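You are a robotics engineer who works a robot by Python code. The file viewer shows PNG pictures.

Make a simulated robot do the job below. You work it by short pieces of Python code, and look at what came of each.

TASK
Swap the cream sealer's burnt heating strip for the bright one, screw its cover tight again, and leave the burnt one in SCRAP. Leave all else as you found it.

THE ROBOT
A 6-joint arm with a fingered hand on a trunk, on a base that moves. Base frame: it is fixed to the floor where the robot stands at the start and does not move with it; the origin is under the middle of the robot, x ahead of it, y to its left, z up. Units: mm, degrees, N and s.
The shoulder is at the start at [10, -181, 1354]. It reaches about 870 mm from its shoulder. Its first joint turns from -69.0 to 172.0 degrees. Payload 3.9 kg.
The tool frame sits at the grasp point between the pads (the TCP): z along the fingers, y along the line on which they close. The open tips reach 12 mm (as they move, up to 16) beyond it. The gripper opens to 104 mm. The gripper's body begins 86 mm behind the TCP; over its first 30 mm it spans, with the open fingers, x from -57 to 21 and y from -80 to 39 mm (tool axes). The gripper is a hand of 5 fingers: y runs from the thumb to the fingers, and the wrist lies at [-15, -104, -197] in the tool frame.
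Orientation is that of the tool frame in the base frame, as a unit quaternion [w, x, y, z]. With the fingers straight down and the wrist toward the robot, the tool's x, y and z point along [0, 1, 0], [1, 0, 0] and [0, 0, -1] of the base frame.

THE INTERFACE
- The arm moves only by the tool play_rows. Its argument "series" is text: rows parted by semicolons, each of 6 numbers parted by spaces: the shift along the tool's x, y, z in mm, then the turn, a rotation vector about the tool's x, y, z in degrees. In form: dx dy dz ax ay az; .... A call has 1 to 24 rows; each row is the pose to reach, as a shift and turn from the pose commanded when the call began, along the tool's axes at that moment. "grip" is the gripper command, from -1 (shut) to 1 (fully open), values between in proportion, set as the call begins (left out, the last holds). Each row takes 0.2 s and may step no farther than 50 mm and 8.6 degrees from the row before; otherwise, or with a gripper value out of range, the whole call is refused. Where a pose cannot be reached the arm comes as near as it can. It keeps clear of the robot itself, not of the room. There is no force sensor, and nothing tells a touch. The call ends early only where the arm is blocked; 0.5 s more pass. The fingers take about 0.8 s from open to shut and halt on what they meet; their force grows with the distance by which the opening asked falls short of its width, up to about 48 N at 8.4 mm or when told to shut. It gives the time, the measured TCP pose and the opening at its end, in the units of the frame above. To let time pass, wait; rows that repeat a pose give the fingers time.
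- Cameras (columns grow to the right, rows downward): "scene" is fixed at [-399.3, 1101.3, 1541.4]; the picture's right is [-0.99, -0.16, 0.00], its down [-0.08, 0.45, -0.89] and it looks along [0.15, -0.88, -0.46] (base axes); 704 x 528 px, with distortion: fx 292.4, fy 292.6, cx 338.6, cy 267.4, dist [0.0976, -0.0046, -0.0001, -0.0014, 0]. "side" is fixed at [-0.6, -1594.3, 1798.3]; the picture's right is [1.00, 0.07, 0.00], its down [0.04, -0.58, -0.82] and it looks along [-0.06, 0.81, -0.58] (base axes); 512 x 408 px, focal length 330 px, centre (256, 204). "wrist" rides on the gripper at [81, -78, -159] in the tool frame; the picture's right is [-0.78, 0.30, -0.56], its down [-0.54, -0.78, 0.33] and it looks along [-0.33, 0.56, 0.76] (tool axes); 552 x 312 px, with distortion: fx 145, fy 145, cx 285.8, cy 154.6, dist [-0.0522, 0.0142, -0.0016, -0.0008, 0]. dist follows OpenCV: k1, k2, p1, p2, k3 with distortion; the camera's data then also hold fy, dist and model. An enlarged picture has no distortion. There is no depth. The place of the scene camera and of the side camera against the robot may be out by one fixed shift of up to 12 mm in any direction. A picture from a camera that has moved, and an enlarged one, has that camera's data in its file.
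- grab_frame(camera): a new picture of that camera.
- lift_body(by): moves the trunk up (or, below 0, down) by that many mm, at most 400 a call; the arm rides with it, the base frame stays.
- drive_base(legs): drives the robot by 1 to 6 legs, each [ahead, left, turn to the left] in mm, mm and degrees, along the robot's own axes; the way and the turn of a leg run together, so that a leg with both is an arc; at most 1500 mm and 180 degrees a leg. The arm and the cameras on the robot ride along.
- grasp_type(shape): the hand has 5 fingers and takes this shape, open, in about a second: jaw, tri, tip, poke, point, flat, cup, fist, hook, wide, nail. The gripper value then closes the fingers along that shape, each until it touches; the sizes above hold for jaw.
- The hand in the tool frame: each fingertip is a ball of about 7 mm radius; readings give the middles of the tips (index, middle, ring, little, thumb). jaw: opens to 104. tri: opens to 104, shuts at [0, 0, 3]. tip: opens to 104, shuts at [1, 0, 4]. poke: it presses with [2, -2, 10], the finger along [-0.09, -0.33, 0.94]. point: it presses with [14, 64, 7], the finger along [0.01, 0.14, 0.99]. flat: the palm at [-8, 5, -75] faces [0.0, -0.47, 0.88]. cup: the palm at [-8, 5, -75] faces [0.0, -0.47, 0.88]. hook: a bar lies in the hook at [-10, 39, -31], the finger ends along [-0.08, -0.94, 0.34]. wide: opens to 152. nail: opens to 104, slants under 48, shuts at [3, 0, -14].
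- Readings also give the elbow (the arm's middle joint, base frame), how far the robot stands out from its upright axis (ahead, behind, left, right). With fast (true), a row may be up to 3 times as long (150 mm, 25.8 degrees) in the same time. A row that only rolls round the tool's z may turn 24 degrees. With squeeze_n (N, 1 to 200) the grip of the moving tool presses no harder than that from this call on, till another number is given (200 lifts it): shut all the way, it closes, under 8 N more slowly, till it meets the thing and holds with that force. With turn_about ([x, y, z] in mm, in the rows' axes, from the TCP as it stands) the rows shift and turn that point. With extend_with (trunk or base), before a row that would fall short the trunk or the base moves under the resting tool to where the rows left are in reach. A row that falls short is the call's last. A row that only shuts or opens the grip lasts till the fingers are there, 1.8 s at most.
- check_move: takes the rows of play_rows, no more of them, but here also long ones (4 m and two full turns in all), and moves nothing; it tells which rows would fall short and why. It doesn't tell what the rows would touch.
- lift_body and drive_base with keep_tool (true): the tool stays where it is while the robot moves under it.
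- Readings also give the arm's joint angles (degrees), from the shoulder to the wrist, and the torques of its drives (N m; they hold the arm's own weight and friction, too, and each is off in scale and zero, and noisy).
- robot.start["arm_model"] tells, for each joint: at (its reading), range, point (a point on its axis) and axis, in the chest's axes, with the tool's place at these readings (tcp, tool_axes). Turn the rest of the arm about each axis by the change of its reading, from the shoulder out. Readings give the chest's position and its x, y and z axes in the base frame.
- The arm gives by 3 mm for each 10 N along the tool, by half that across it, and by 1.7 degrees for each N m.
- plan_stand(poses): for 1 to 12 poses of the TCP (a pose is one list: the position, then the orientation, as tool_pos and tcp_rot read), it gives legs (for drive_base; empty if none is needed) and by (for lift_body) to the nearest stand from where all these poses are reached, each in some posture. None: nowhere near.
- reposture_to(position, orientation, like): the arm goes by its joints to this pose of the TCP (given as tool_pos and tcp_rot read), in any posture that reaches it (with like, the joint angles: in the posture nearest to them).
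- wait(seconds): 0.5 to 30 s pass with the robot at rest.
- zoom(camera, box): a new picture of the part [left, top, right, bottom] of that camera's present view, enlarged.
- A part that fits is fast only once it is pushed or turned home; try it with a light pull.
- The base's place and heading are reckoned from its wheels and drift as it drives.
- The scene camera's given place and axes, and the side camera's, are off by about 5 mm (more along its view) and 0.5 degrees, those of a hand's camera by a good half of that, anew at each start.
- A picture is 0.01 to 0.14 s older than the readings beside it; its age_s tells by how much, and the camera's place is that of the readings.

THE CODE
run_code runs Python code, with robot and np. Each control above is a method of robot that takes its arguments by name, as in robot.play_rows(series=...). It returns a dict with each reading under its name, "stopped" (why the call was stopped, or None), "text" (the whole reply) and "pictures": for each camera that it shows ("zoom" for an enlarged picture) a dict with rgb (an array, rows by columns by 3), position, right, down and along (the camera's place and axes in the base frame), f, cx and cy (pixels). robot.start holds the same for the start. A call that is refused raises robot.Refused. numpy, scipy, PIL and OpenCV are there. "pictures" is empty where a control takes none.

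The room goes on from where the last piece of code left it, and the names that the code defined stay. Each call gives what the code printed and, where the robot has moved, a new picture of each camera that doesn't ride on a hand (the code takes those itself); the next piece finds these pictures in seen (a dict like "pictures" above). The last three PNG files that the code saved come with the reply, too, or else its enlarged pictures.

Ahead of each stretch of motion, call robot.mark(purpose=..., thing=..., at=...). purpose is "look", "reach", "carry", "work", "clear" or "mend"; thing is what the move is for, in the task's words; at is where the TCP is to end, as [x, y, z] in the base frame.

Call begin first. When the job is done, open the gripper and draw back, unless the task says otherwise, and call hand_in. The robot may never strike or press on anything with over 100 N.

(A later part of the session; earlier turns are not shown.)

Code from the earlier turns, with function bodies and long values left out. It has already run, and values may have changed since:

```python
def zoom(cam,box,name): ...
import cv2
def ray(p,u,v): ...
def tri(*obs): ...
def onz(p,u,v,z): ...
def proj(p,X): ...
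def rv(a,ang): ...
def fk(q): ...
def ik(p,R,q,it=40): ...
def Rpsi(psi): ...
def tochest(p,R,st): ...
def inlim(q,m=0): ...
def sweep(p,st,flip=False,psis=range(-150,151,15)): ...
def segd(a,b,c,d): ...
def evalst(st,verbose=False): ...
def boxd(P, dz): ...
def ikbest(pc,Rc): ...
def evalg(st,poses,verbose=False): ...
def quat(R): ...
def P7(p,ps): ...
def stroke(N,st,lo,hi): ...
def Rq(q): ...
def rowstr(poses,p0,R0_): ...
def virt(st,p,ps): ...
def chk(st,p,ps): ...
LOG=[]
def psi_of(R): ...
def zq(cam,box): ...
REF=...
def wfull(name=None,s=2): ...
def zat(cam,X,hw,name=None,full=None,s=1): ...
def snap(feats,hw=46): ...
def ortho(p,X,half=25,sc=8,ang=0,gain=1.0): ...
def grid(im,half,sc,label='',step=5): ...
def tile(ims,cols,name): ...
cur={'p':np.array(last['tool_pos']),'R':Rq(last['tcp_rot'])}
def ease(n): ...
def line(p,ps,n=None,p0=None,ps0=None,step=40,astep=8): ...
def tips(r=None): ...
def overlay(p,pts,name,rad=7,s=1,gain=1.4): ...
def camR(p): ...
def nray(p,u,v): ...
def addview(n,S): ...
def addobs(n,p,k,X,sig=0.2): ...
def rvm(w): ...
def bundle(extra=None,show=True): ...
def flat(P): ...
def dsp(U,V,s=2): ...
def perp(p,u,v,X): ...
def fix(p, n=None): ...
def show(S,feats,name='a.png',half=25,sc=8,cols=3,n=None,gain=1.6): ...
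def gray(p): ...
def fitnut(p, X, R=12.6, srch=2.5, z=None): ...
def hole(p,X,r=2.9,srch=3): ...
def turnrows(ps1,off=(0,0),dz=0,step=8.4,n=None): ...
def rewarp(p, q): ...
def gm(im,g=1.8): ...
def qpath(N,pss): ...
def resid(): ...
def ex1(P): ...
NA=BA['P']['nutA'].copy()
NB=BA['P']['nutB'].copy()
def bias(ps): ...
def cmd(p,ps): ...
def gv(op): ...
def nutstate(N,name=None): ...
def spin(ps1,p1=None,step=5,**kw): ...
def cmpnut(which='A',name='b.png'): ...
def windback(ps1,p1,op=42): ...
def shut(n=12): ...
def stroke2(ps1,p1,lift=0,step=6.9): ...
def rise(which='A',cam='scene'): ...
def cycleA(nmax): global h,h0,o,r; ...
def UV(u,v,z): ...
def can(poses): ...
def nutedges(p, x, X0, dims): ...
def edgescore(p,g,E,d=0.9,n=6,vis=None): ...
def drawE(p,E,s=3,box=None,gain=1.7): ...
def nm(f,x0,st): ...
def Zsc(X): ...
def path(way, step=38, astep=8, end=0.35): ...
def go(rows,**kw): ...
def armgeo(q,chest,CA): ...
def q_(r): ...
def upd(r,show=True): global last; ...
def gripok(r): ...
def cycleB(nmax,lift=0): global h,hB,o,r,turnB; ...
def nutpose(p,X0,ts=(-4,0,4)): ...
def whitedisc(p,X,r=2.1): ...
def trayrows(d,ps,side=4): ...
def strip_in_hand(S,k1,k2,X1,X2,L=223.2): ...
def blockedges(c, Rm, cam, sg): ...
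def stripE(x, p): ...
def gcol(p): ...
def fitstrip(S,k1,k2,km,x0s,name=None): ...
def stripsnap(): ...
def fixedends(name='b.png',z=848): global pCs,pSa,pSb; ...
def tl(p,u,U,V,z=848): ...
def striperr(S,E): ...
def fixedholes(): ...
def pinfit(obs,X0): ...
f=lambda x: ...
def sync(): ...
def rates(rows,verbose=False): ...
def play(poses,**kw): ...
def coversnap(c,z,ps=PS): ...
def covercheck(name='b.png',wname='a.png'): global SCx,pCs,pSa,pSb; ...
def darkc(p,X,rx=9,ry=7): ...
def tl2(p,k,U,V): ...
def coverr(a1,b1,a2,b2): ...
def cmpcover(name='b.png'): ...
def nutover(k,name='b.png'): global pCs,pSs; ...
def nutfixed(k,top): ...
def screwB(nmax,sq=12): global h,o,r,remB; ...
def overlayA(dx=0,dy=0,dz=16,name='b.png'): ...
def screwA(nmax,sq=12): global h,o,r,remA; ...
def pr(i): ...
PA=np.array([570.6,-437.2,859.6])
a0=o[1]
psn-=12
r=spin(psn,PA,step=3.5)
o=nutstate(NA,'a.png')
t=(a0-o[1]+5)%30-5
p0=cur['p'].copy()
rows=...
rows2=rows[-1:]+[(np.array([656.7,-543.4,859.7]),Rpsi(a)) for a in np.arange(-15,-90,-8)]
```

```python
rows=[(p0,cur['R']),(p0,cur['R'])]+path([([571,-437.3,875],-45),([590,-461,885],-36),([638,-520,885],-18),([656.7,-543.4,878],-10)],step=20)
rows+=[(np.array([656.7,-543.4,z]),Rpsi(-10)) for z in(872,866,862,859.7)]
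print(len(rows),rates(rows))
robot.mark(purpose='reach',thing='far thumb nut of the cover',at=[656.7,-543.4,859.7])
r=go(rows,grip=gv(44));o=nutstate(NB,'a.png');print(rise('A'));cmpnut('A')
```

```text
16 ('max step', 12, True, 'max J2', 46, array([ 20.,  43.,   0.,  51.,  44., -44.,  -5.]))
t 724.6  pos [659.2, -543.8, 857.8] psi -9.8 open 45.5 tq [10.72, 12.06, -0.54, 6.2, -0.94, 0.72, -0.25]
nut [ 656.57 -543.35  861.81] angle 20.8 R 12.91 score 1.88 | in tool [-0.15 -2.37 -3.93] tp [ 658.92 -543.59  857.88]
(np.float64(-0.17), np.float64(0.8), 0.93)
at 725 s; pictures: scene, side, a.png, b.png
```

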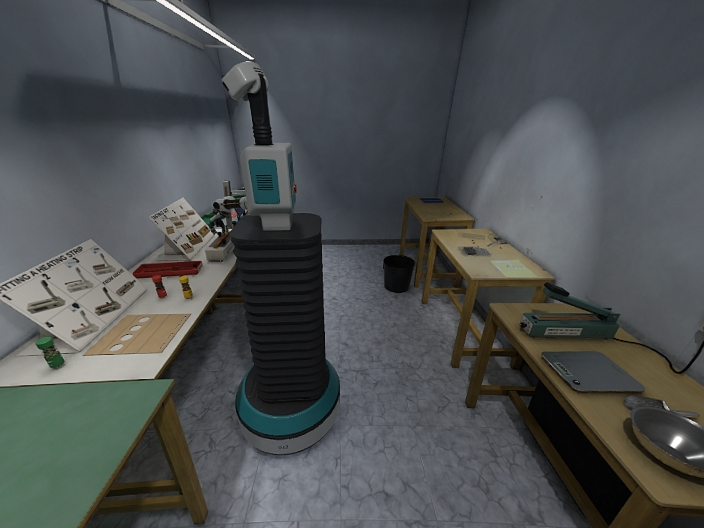

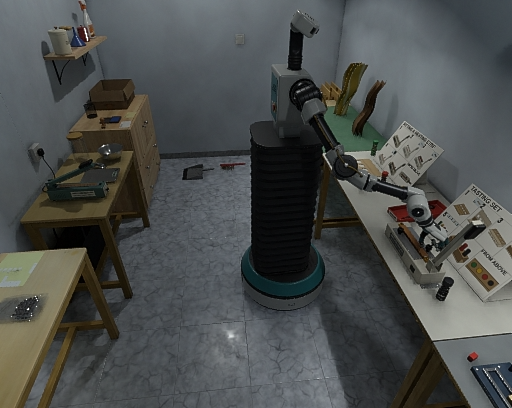

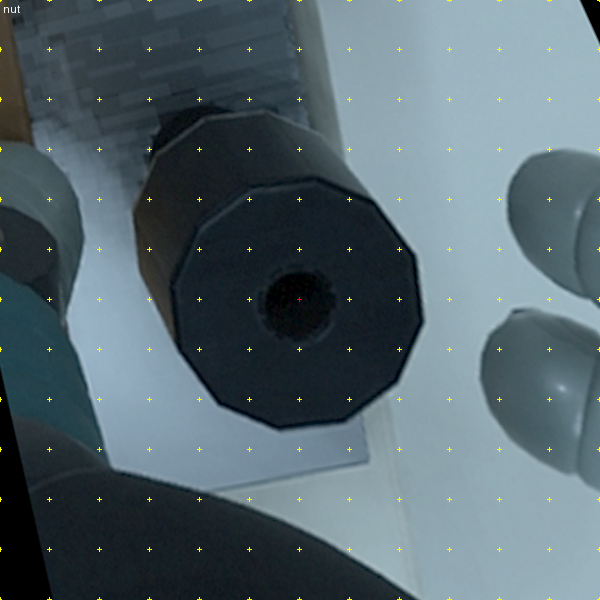

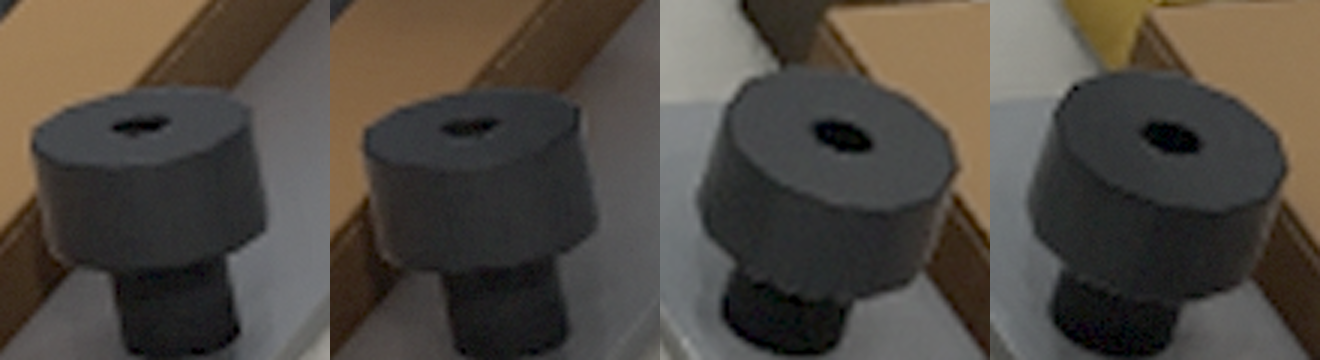

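```python
robot.mark(purpose='work',thing='far thumb nut of the cover',at=[656.3,-543.6,859.8])
PB=np.array([655.5,-543.7,860.0])
r=play([(PB,cur['R'])],grip=gv(33));o=nutstate(NB);a0=o[1]
if abs(o[2][0]-0.3)<1.1 and abs(o[2][1])<1.8:
    r=shut(32);o=nutstate(NB);psn=-10-22;PB=np.array([656.1,-543.8,859.9])
    r=spin(psn,PB,step=3.5);o=nutstate(NB,'a.png');t=(a0-o[1]+5)%30-5;print('psi',psn,'turned',t,r['joint torques'])
```

```text
t 725.4  pos [655.9, -542.9, 857.2] psi -10.0 open 30.8 tq [12.99, 13.86, -0.84, 8.38, -0.98, 1.72, -0.17]
nut [ 654.97 -543.29  861.81] angle 22.7 R 12.95 score 1.6 | in tool [-0.31 -0.26 -4.18] tp [ 655.25 -543.    857.63]
t 726.3  pos [656.1, -541.9, 858.1] psi -10.0 open 18.4 tq [13.07, 14.69, -0.61, 7.17, -1.1, 1.44, -0.26]
   tips [[7.7, 14.3, 2.9], [-9.8, 14.7, 2.9], [1.3, -16.0, 1.8]]
nut [ 656.46 -543.7   861.81] angle 22.2 R 12.84 score 1.43 | in tool [-1.5   1.43 -3.27] tp [ 655.3  -541.96  858.56]
t 728.5  pos [657.3, -541.2, 857.2] psi -31.7 open 17.2 tq [11.94, 15.95, -0.56, 5.38, -2.12, 0.88, -0.09]
   tips [[8.3, 13.1, 2.9], [-11.0, 14.3, 2.6], [-6.1, -16.3, 2.1]]
nut [ 656.43 -543.88  861.81] angle 20.9 R 12.69 score 1.48 | in tool [-2.59  1.26 -4.26] tp [ 656.73 -541.    857.57]
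psi -32 turned 1.8000000000000007 [11.94, 15.95, -0.56, 5.38, -2.12, 0.88, -0.09]
at 728 s; pictures: scene, side, a.png
```

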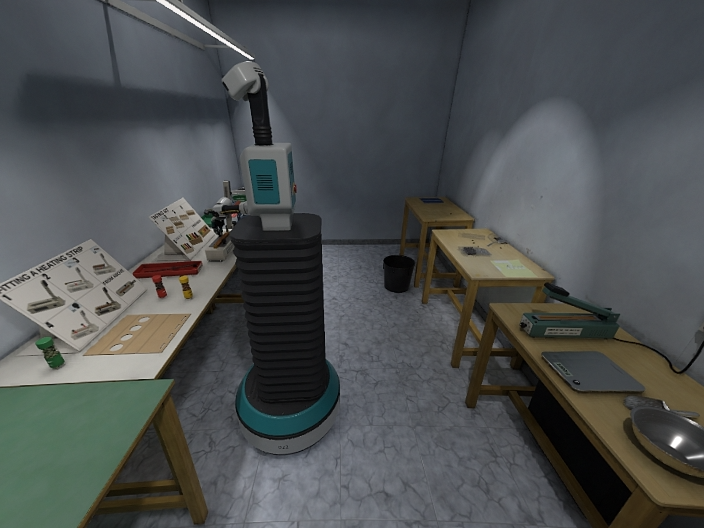

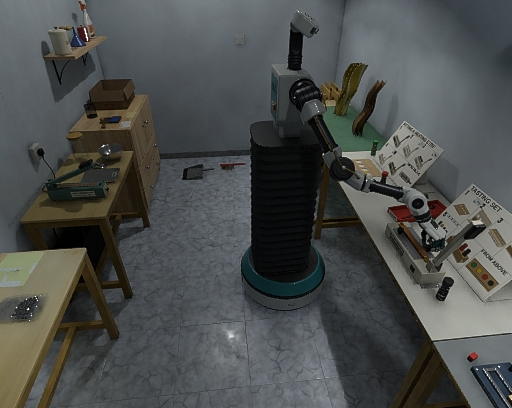

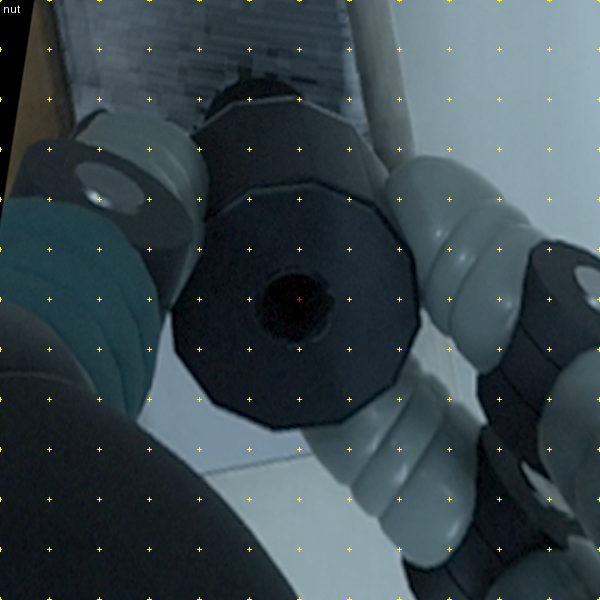

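```python
a0=o[1];psn-=10
r=spin(psn,PB,step=3.5);o=nutstate(NB,'a.png');t=(a0-o[1]+5)%30-5;print('psi',psn,'turned',t,r['joint torques'])
```

```text
t 729.6  pos [657.5, -541.5, 857.2] psi -41.2 open 17.1 tq [12.75, 14.26, -0.64, 6.42, -1.81, 0.61, 0.07]
   tips [[8.3, 13.1, 2.9], [-11.6, 16.5, 3.4], [-3.7, -15.0, 1.6]]
nut [ 656.66 -543.19  861.81] angle 13.2 R 12.91 score 1.44 | in tool [-1.71  0.91 -4.66] tp [ 657.13 -541.27  857.17]
psi -42 turned 7.699999999999999 [12.75, 14.26, -0.64, 6.42, -1.81, 0.61, 0.07]
at 730 s; pictures: scene, side, a.png
```

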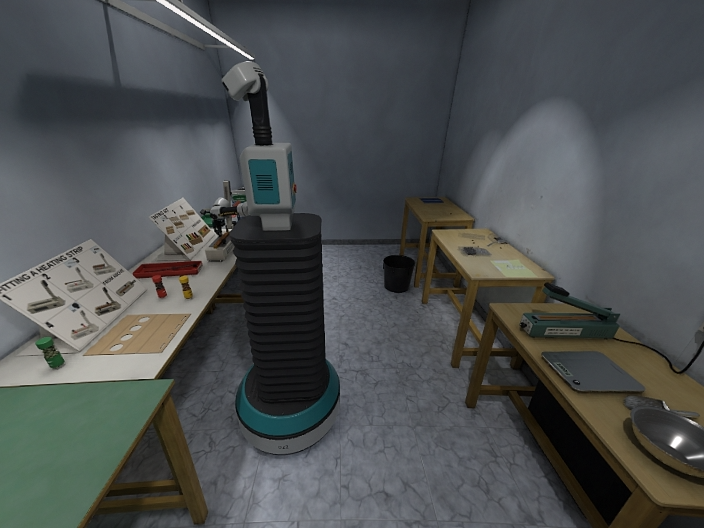

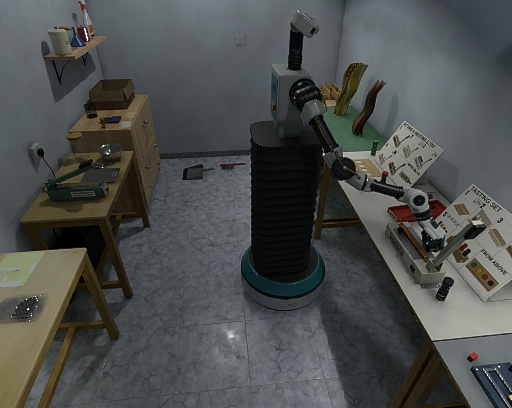

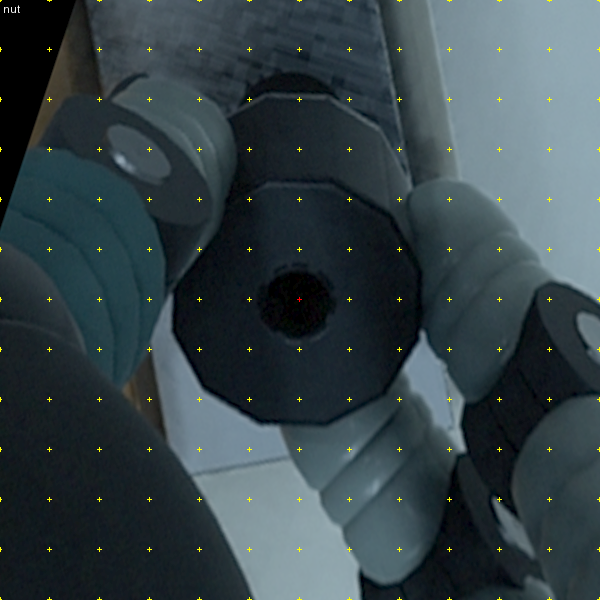

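```python
a0=o[1];psn-=8
r=spin(psn,PB,step=3);o=nutstate(NB,'a.png');t=(a0-o[1]+5)%30-5;print('psi',psn,'turned',t,r['joint torques'])
```

```text
t 731.1  pos [652.9, -545.8, 857.8] psi -49.7 open 17.1 tq [15.11, 10.83, -0.83, 9.6, -0.88, 1.94, 0.23]
   tips [[7.7, 16.0, 3.3], [-7.7, 13.0, 2.1], [3.1, -16.4, 2.0]]
nut [ 656.31 -543.3   861.81] angle 8.8 R 13.0 score 1.38 | in tool [ 4.67  0.66 -3.9 ] tp [ 652.29 -545.82  857.95]
psi -50 turned 4.399999999999999 [15.11, 10.83, -0.83, 9.6, -0.88, 1.94, 0.23]
at 731 s; pictures: scene, side, a.png
```

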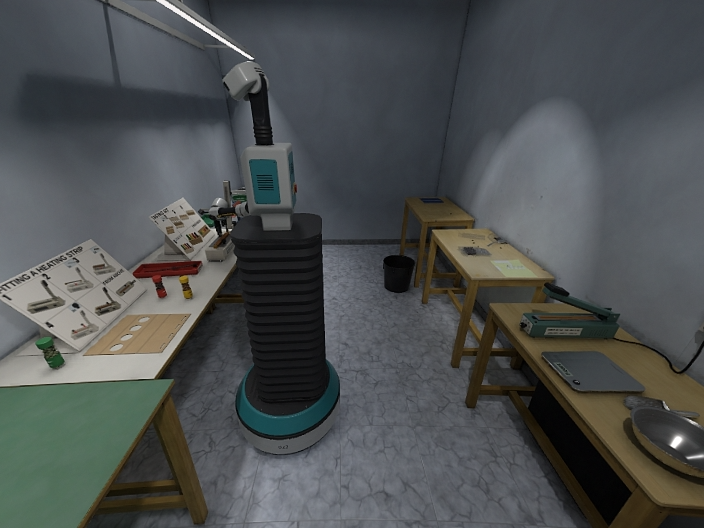

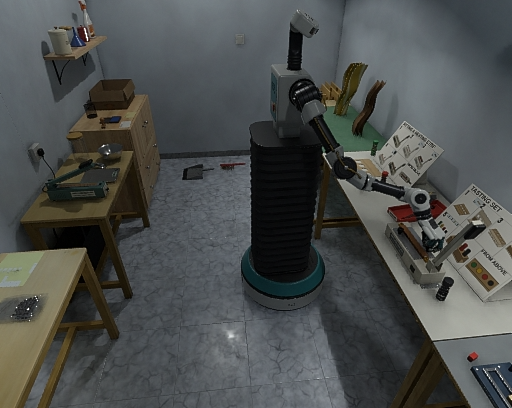

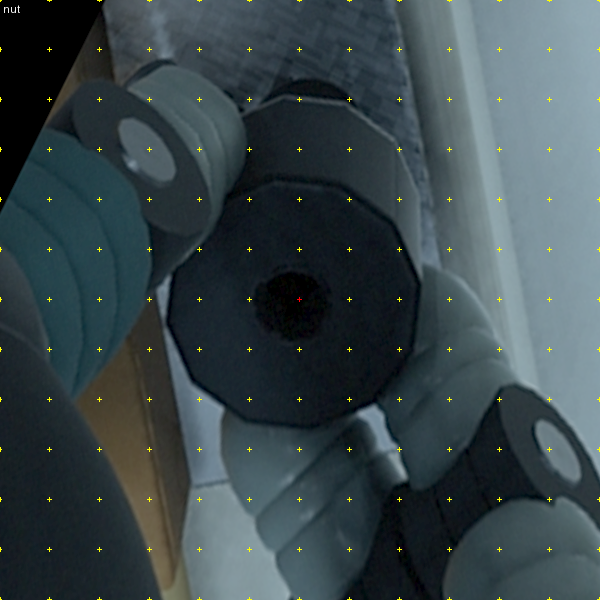

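```python
p0=cur['p'].copy()
rows=[(p0,cur['R']),(p0,cur['R'])]+path([([656.1,-543.8,878],-50),([640,-528,915],-52),([560,-470,960],-60),([480,-440,975],-68)],step=36)
print(len(rows),can(rows),rates(rows))
```

```text
12 every row is in reach ('max step', 11, True, 'max J2', 64, array([-27.,  64.,   0., 123.,  20., -94., 111.]))
at 731 s; pictures: scene, side
```

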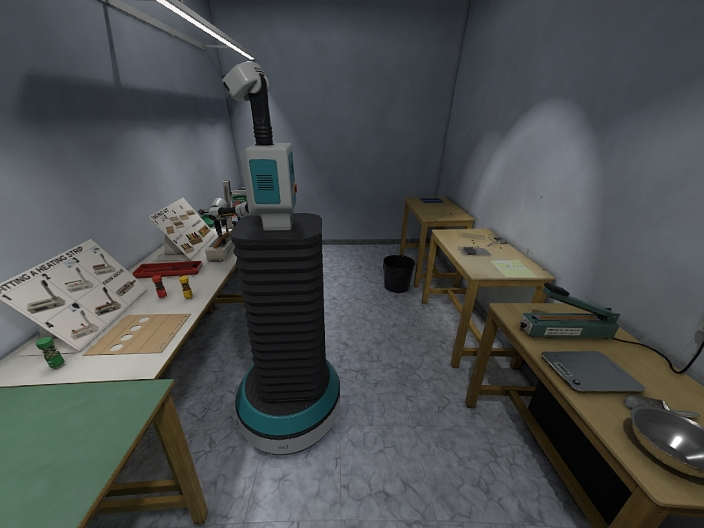

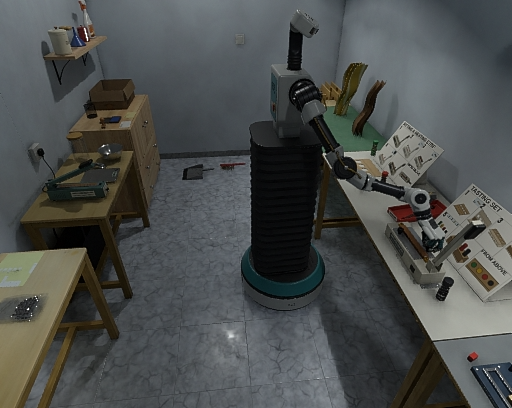

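```python
robot.mark(purpose='clear',thing='cream sealer',at=[490,-445,970])
rows=[(p0,cur['R']),(p0,cur['R'])]+path([([656.1,-543.8,878],-50),([640,-528,915],-52)],step=24)
r=go(rows,grip=gv(56));o=nutstate(NB);gA=robot.grab_frame(camera='wrist')
rows=path([([560,-472,958],-60),([490,-445,970],-66)],step=40);print(rates(rows))
r=go(rows,grip=1)
print(rise('A'),rise('B')); cmpnut('A','a.png'); cmpnut('B','b.png')
```

```text
t 733.9  pos [641.3, -530.0, 914.8] psi -51.6 open 55.6 tq [11.54, 12.58, -0.39, 6.68, -1.33, 0.34, -0.2]
nut [ 657.17 -544.35  861.81] angle 8.3 R 12.74 score 1.74 | in tool [ 3.27 21.74 53.15] tp [ 641.14 -529.35  914.97]
('max step', 10, True, 'max J2', 61, array([-25.,  61.,   0., 120.,  17., -92., 106.]))
t 736.0  pos [490.2, -446.5, 970.5] psi -66.1 open 95.9 tq [4.77, 10.34, -0.08, 4.46, -1.56, -0.32, -0.18]
(np.float64(-0.07), np.float64(0.4), 0.99) (np.float64(-0.18), np.float64(-0.7), 0.99)
at 737 s; pictures: scene, side, a.png, b.png
```

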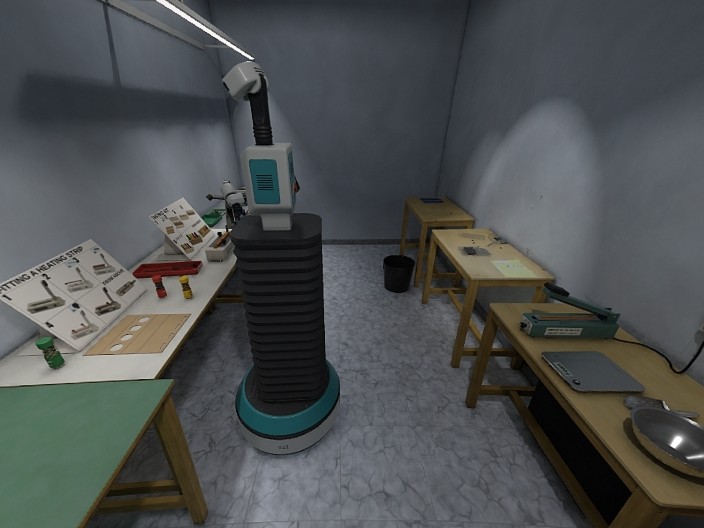

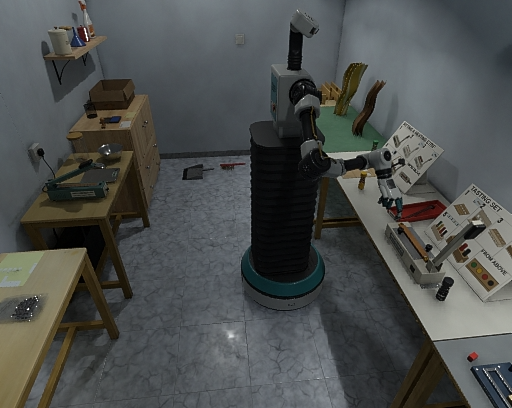

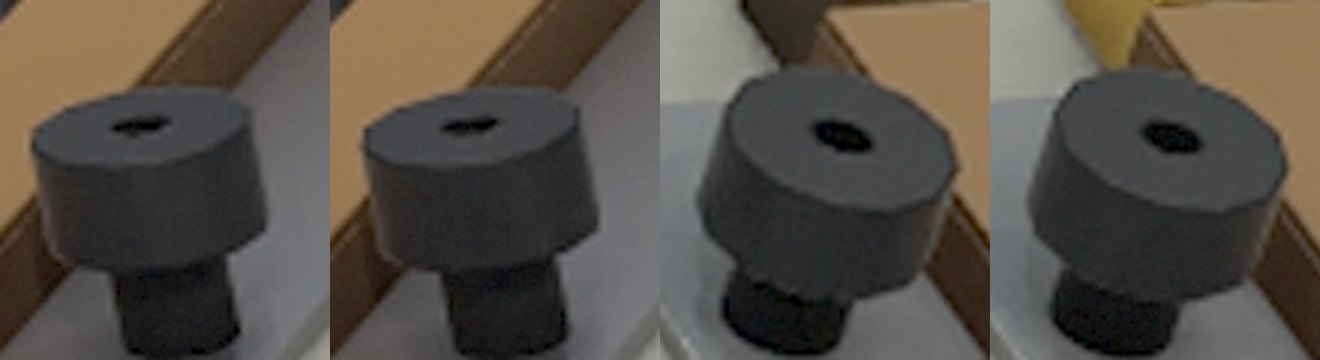

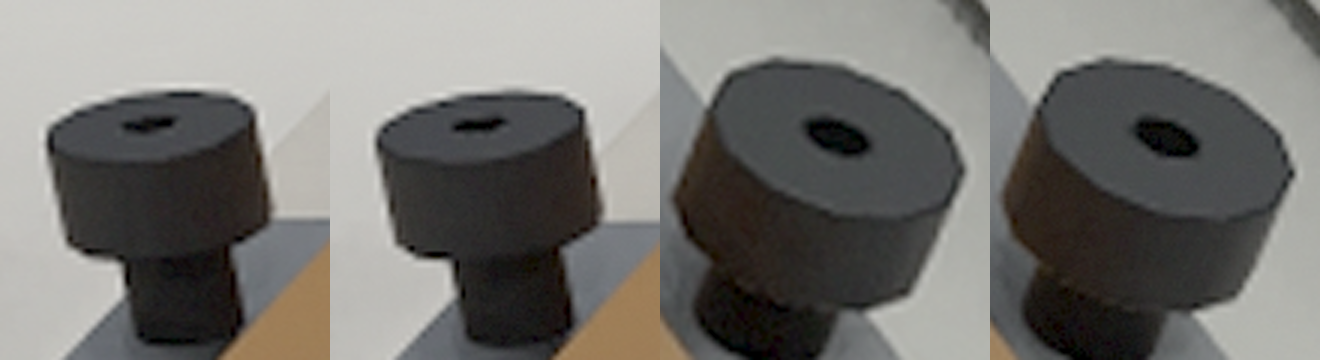

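```python
cmpcover('a.png')
ims=[]
for cam,box in(('scene',[0,170,260,390]),('side',[330,110,512,330])):
    z=robot.zoom(camera=cam,box=box)['pictures']['zoom'];ims+=[gm(rewarp(REF[cam+'F'],z),1.2),gm(z['rgb'],1.2)]
tile(ims,2,'b.png')
w=robot.grab_frame(camera='wrist')['pictures']['wrist']
z1=robot.zoom(camera='side',box=[380,190,460,235])['pictures']['zoom'];z2=robot.zoom(camera='side',box=[375,205,495,305])['pictures']['zoom']
tile([gm(z1['rgb'],1.4),gm(z2['rgb'],1.3),gm(w['rgb'],1.4),gm(gA['pictures']['wrist']['rgb'],1.4)],2,'c.png')
```

```text
at 741 s; pictures: a.png, b.png, c.png
```

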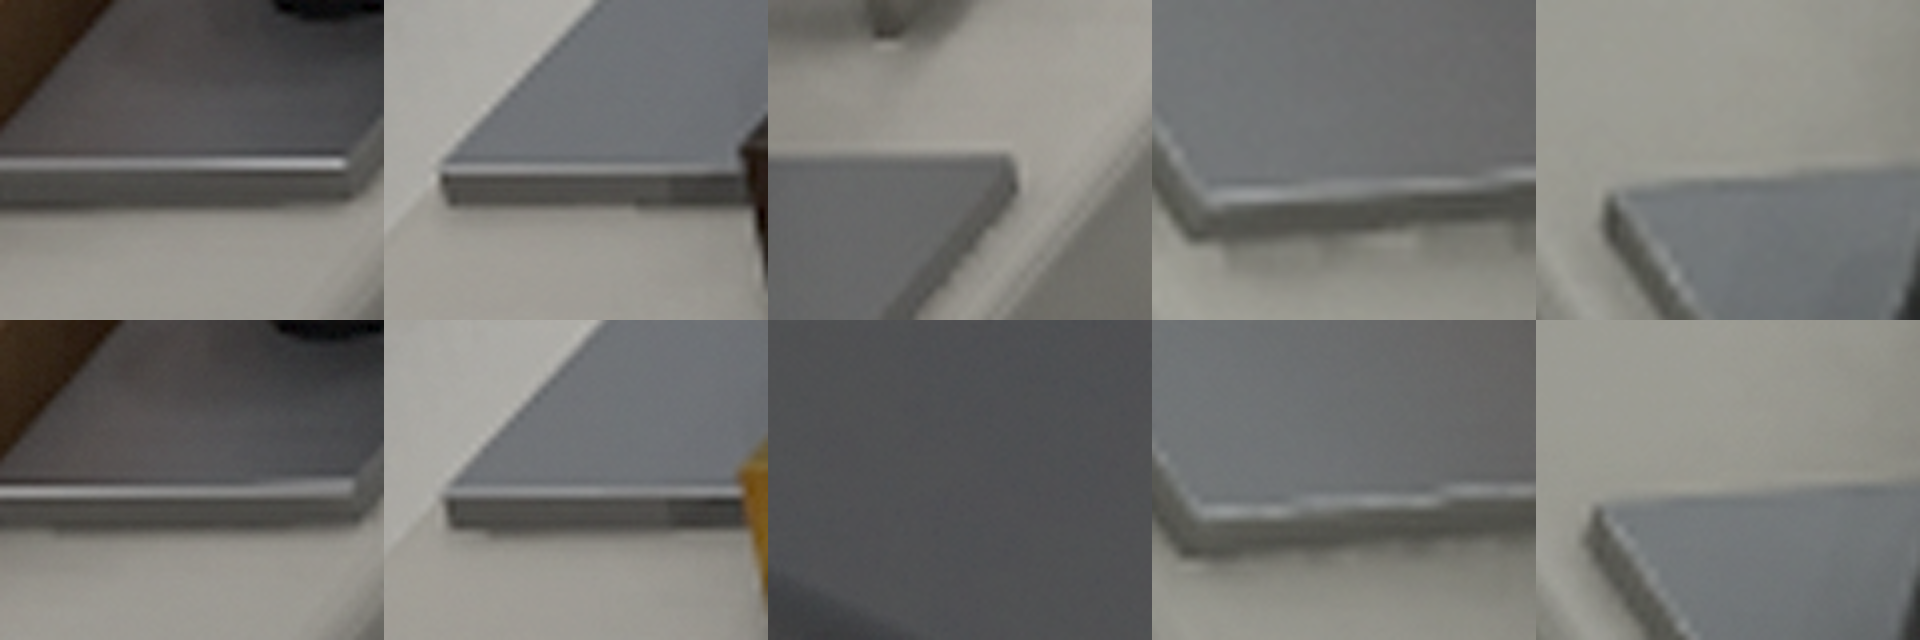

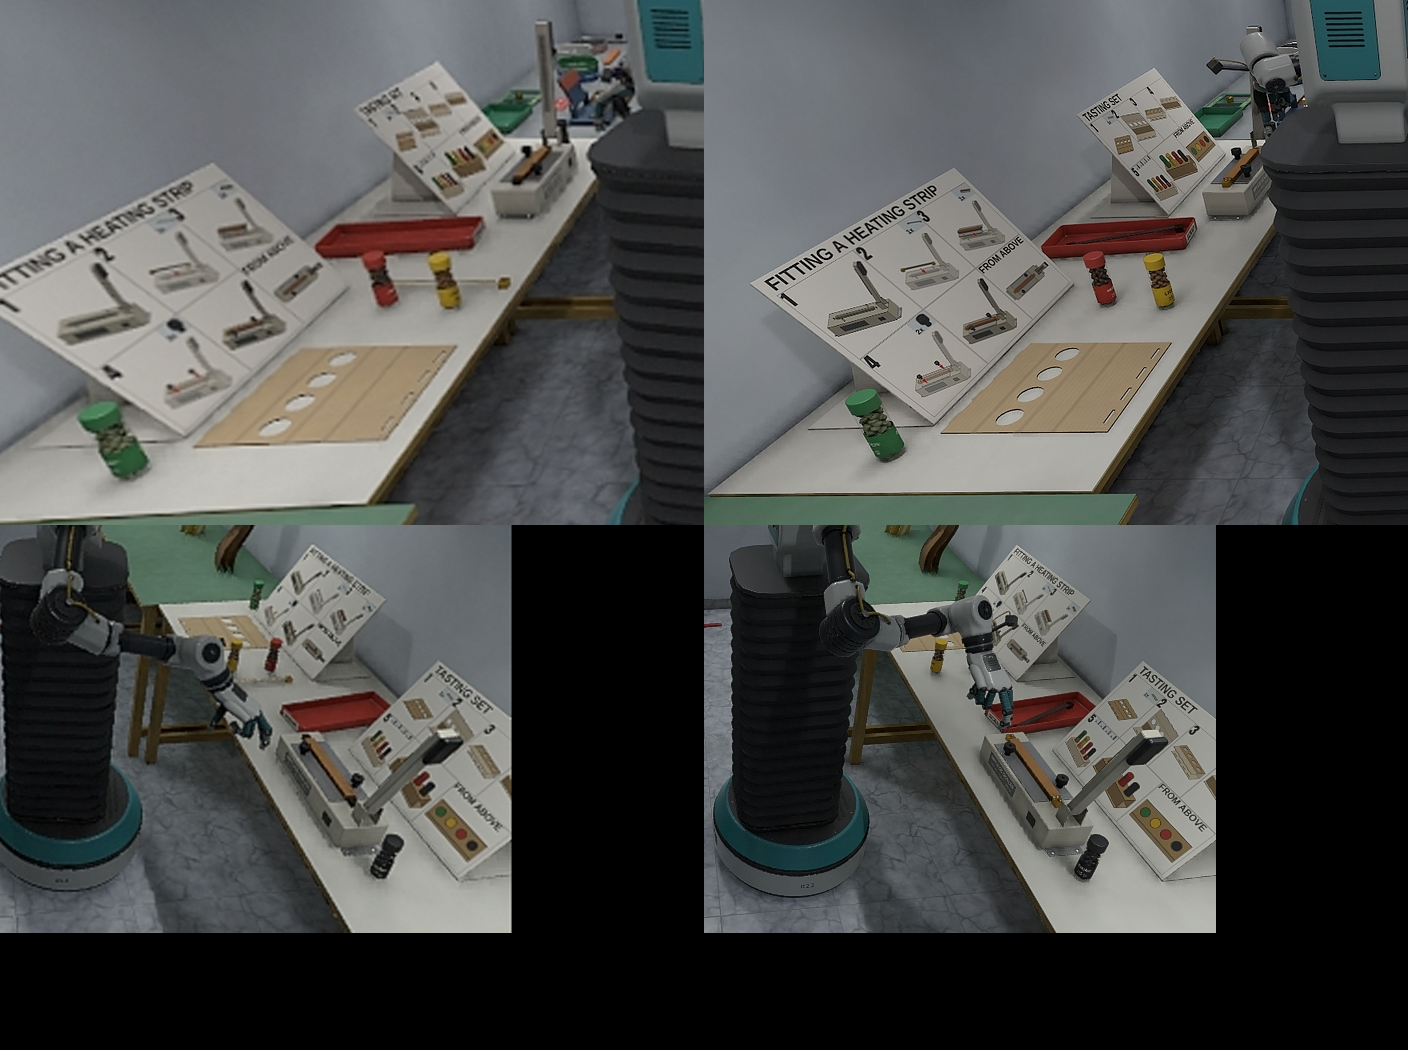

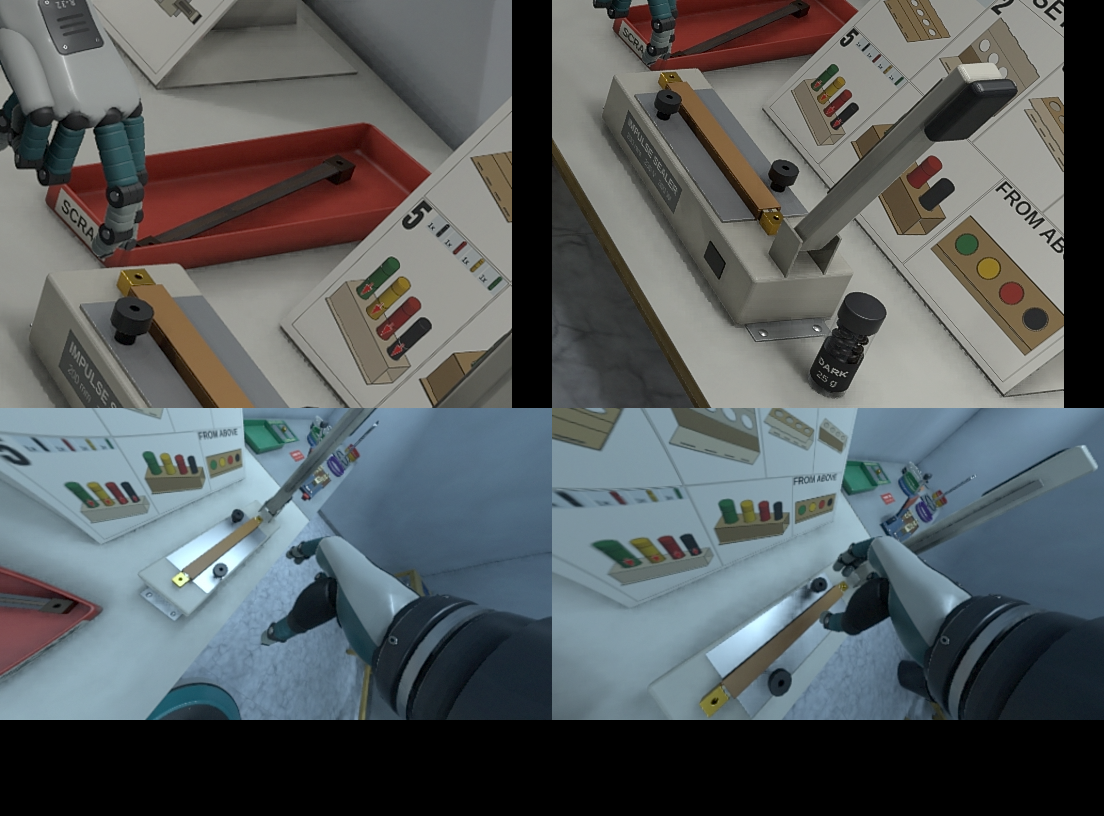

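```python
ims=[]
for cam in('scene','side'):
    a=REF[cam+'F']['rgb'].astype(np.float32);b=robot.grab_frame(camera=cam)['pictures'][cam]['rgb'].astype(np.float32)
    b*=np.median(a.reshape(-1,3),0)/np.median(b.reshape(-1,3),0)
    d=np.abs(cv2.GaussianBlur(a,(3,3),0)-cv2.GaussianBlur(b,(3,3),0)).max(2)
    im=np.clip(b*0.7,0,255);im[d>28]=[255,0,255];ims.append(cv2.resize(im.astype(np.uint8),None,fx=1.4,fy=1.4))
tile(ims,2,'a.png')
```

```text
at 743 s; pictures: a.png
```

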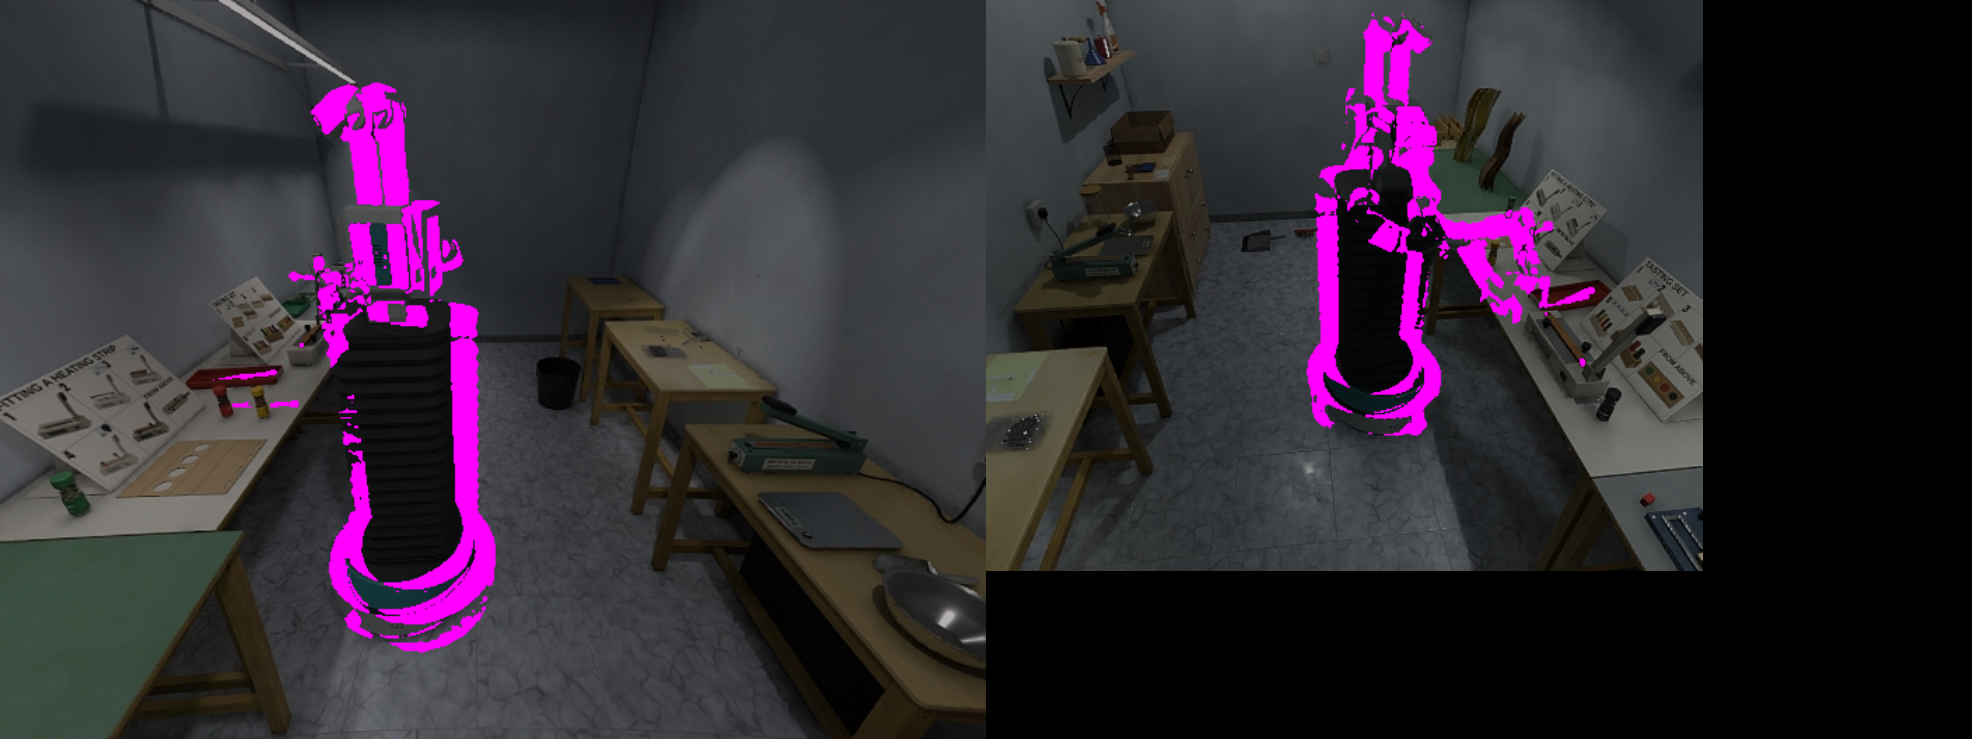

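```python
import time
for k in range(2):
    oa=nutstate(NA);ob=nutstate(NB);print(rise('A'),rise('B'));time.sleep(1.5)
cmpnut('A','a.png');cmpnut('B','b.png')
```

```text
nut [ 571.52 -436.33  861.74] angle 10.2 R 12.76 score 2.03 | in tool [ 79.44  23.94 108.43] tp [ 489.36 -446.7   970.28]
nut [ 657.6  -542.49  861.81] angle 8.8 R 12.94 score 1.41 | in tool [115.11 155.87 108.17] tp [ 489.36 -446.7   970.28]
(np.float64(-0.07), np.float64(0.4), 0.99) (np.float64(-0.18), np.float64(-0.7), 0.99)
nut [ 571.52 -436.33  861.74] angle 10.2 R 12.76 score 2.05 | in tool [ 79.43  23.94 108.43] tp [ 489.36 -446.7   970.28]
nut [ 657.6  -542.5   861.81] angle 8.9 R 12.93 score 1.4 | in tool [115.11 155.88 108.17] tp [ 489.36 -446.7   970.28]
(np.float64(-0.07), np.float64(0.4), 0.99) (np.float64(-0.18), np.float64(-0.7), 0.99)
at 750 s; pictures: a.png, b.png
```

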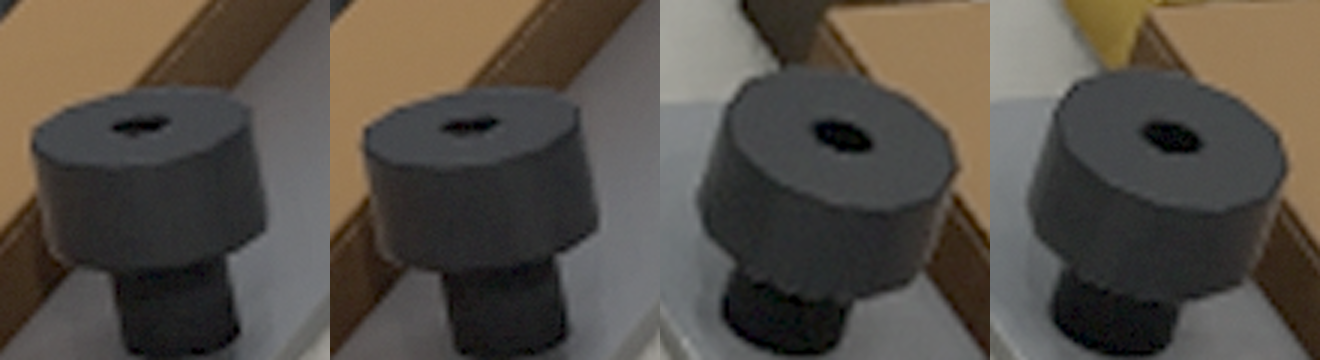

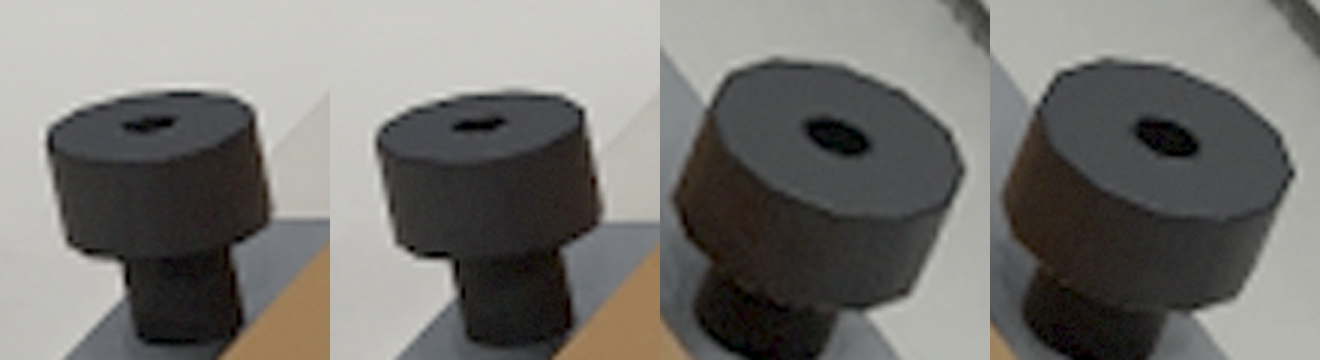

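Request:
hand_in()

```text
Handed in.
```

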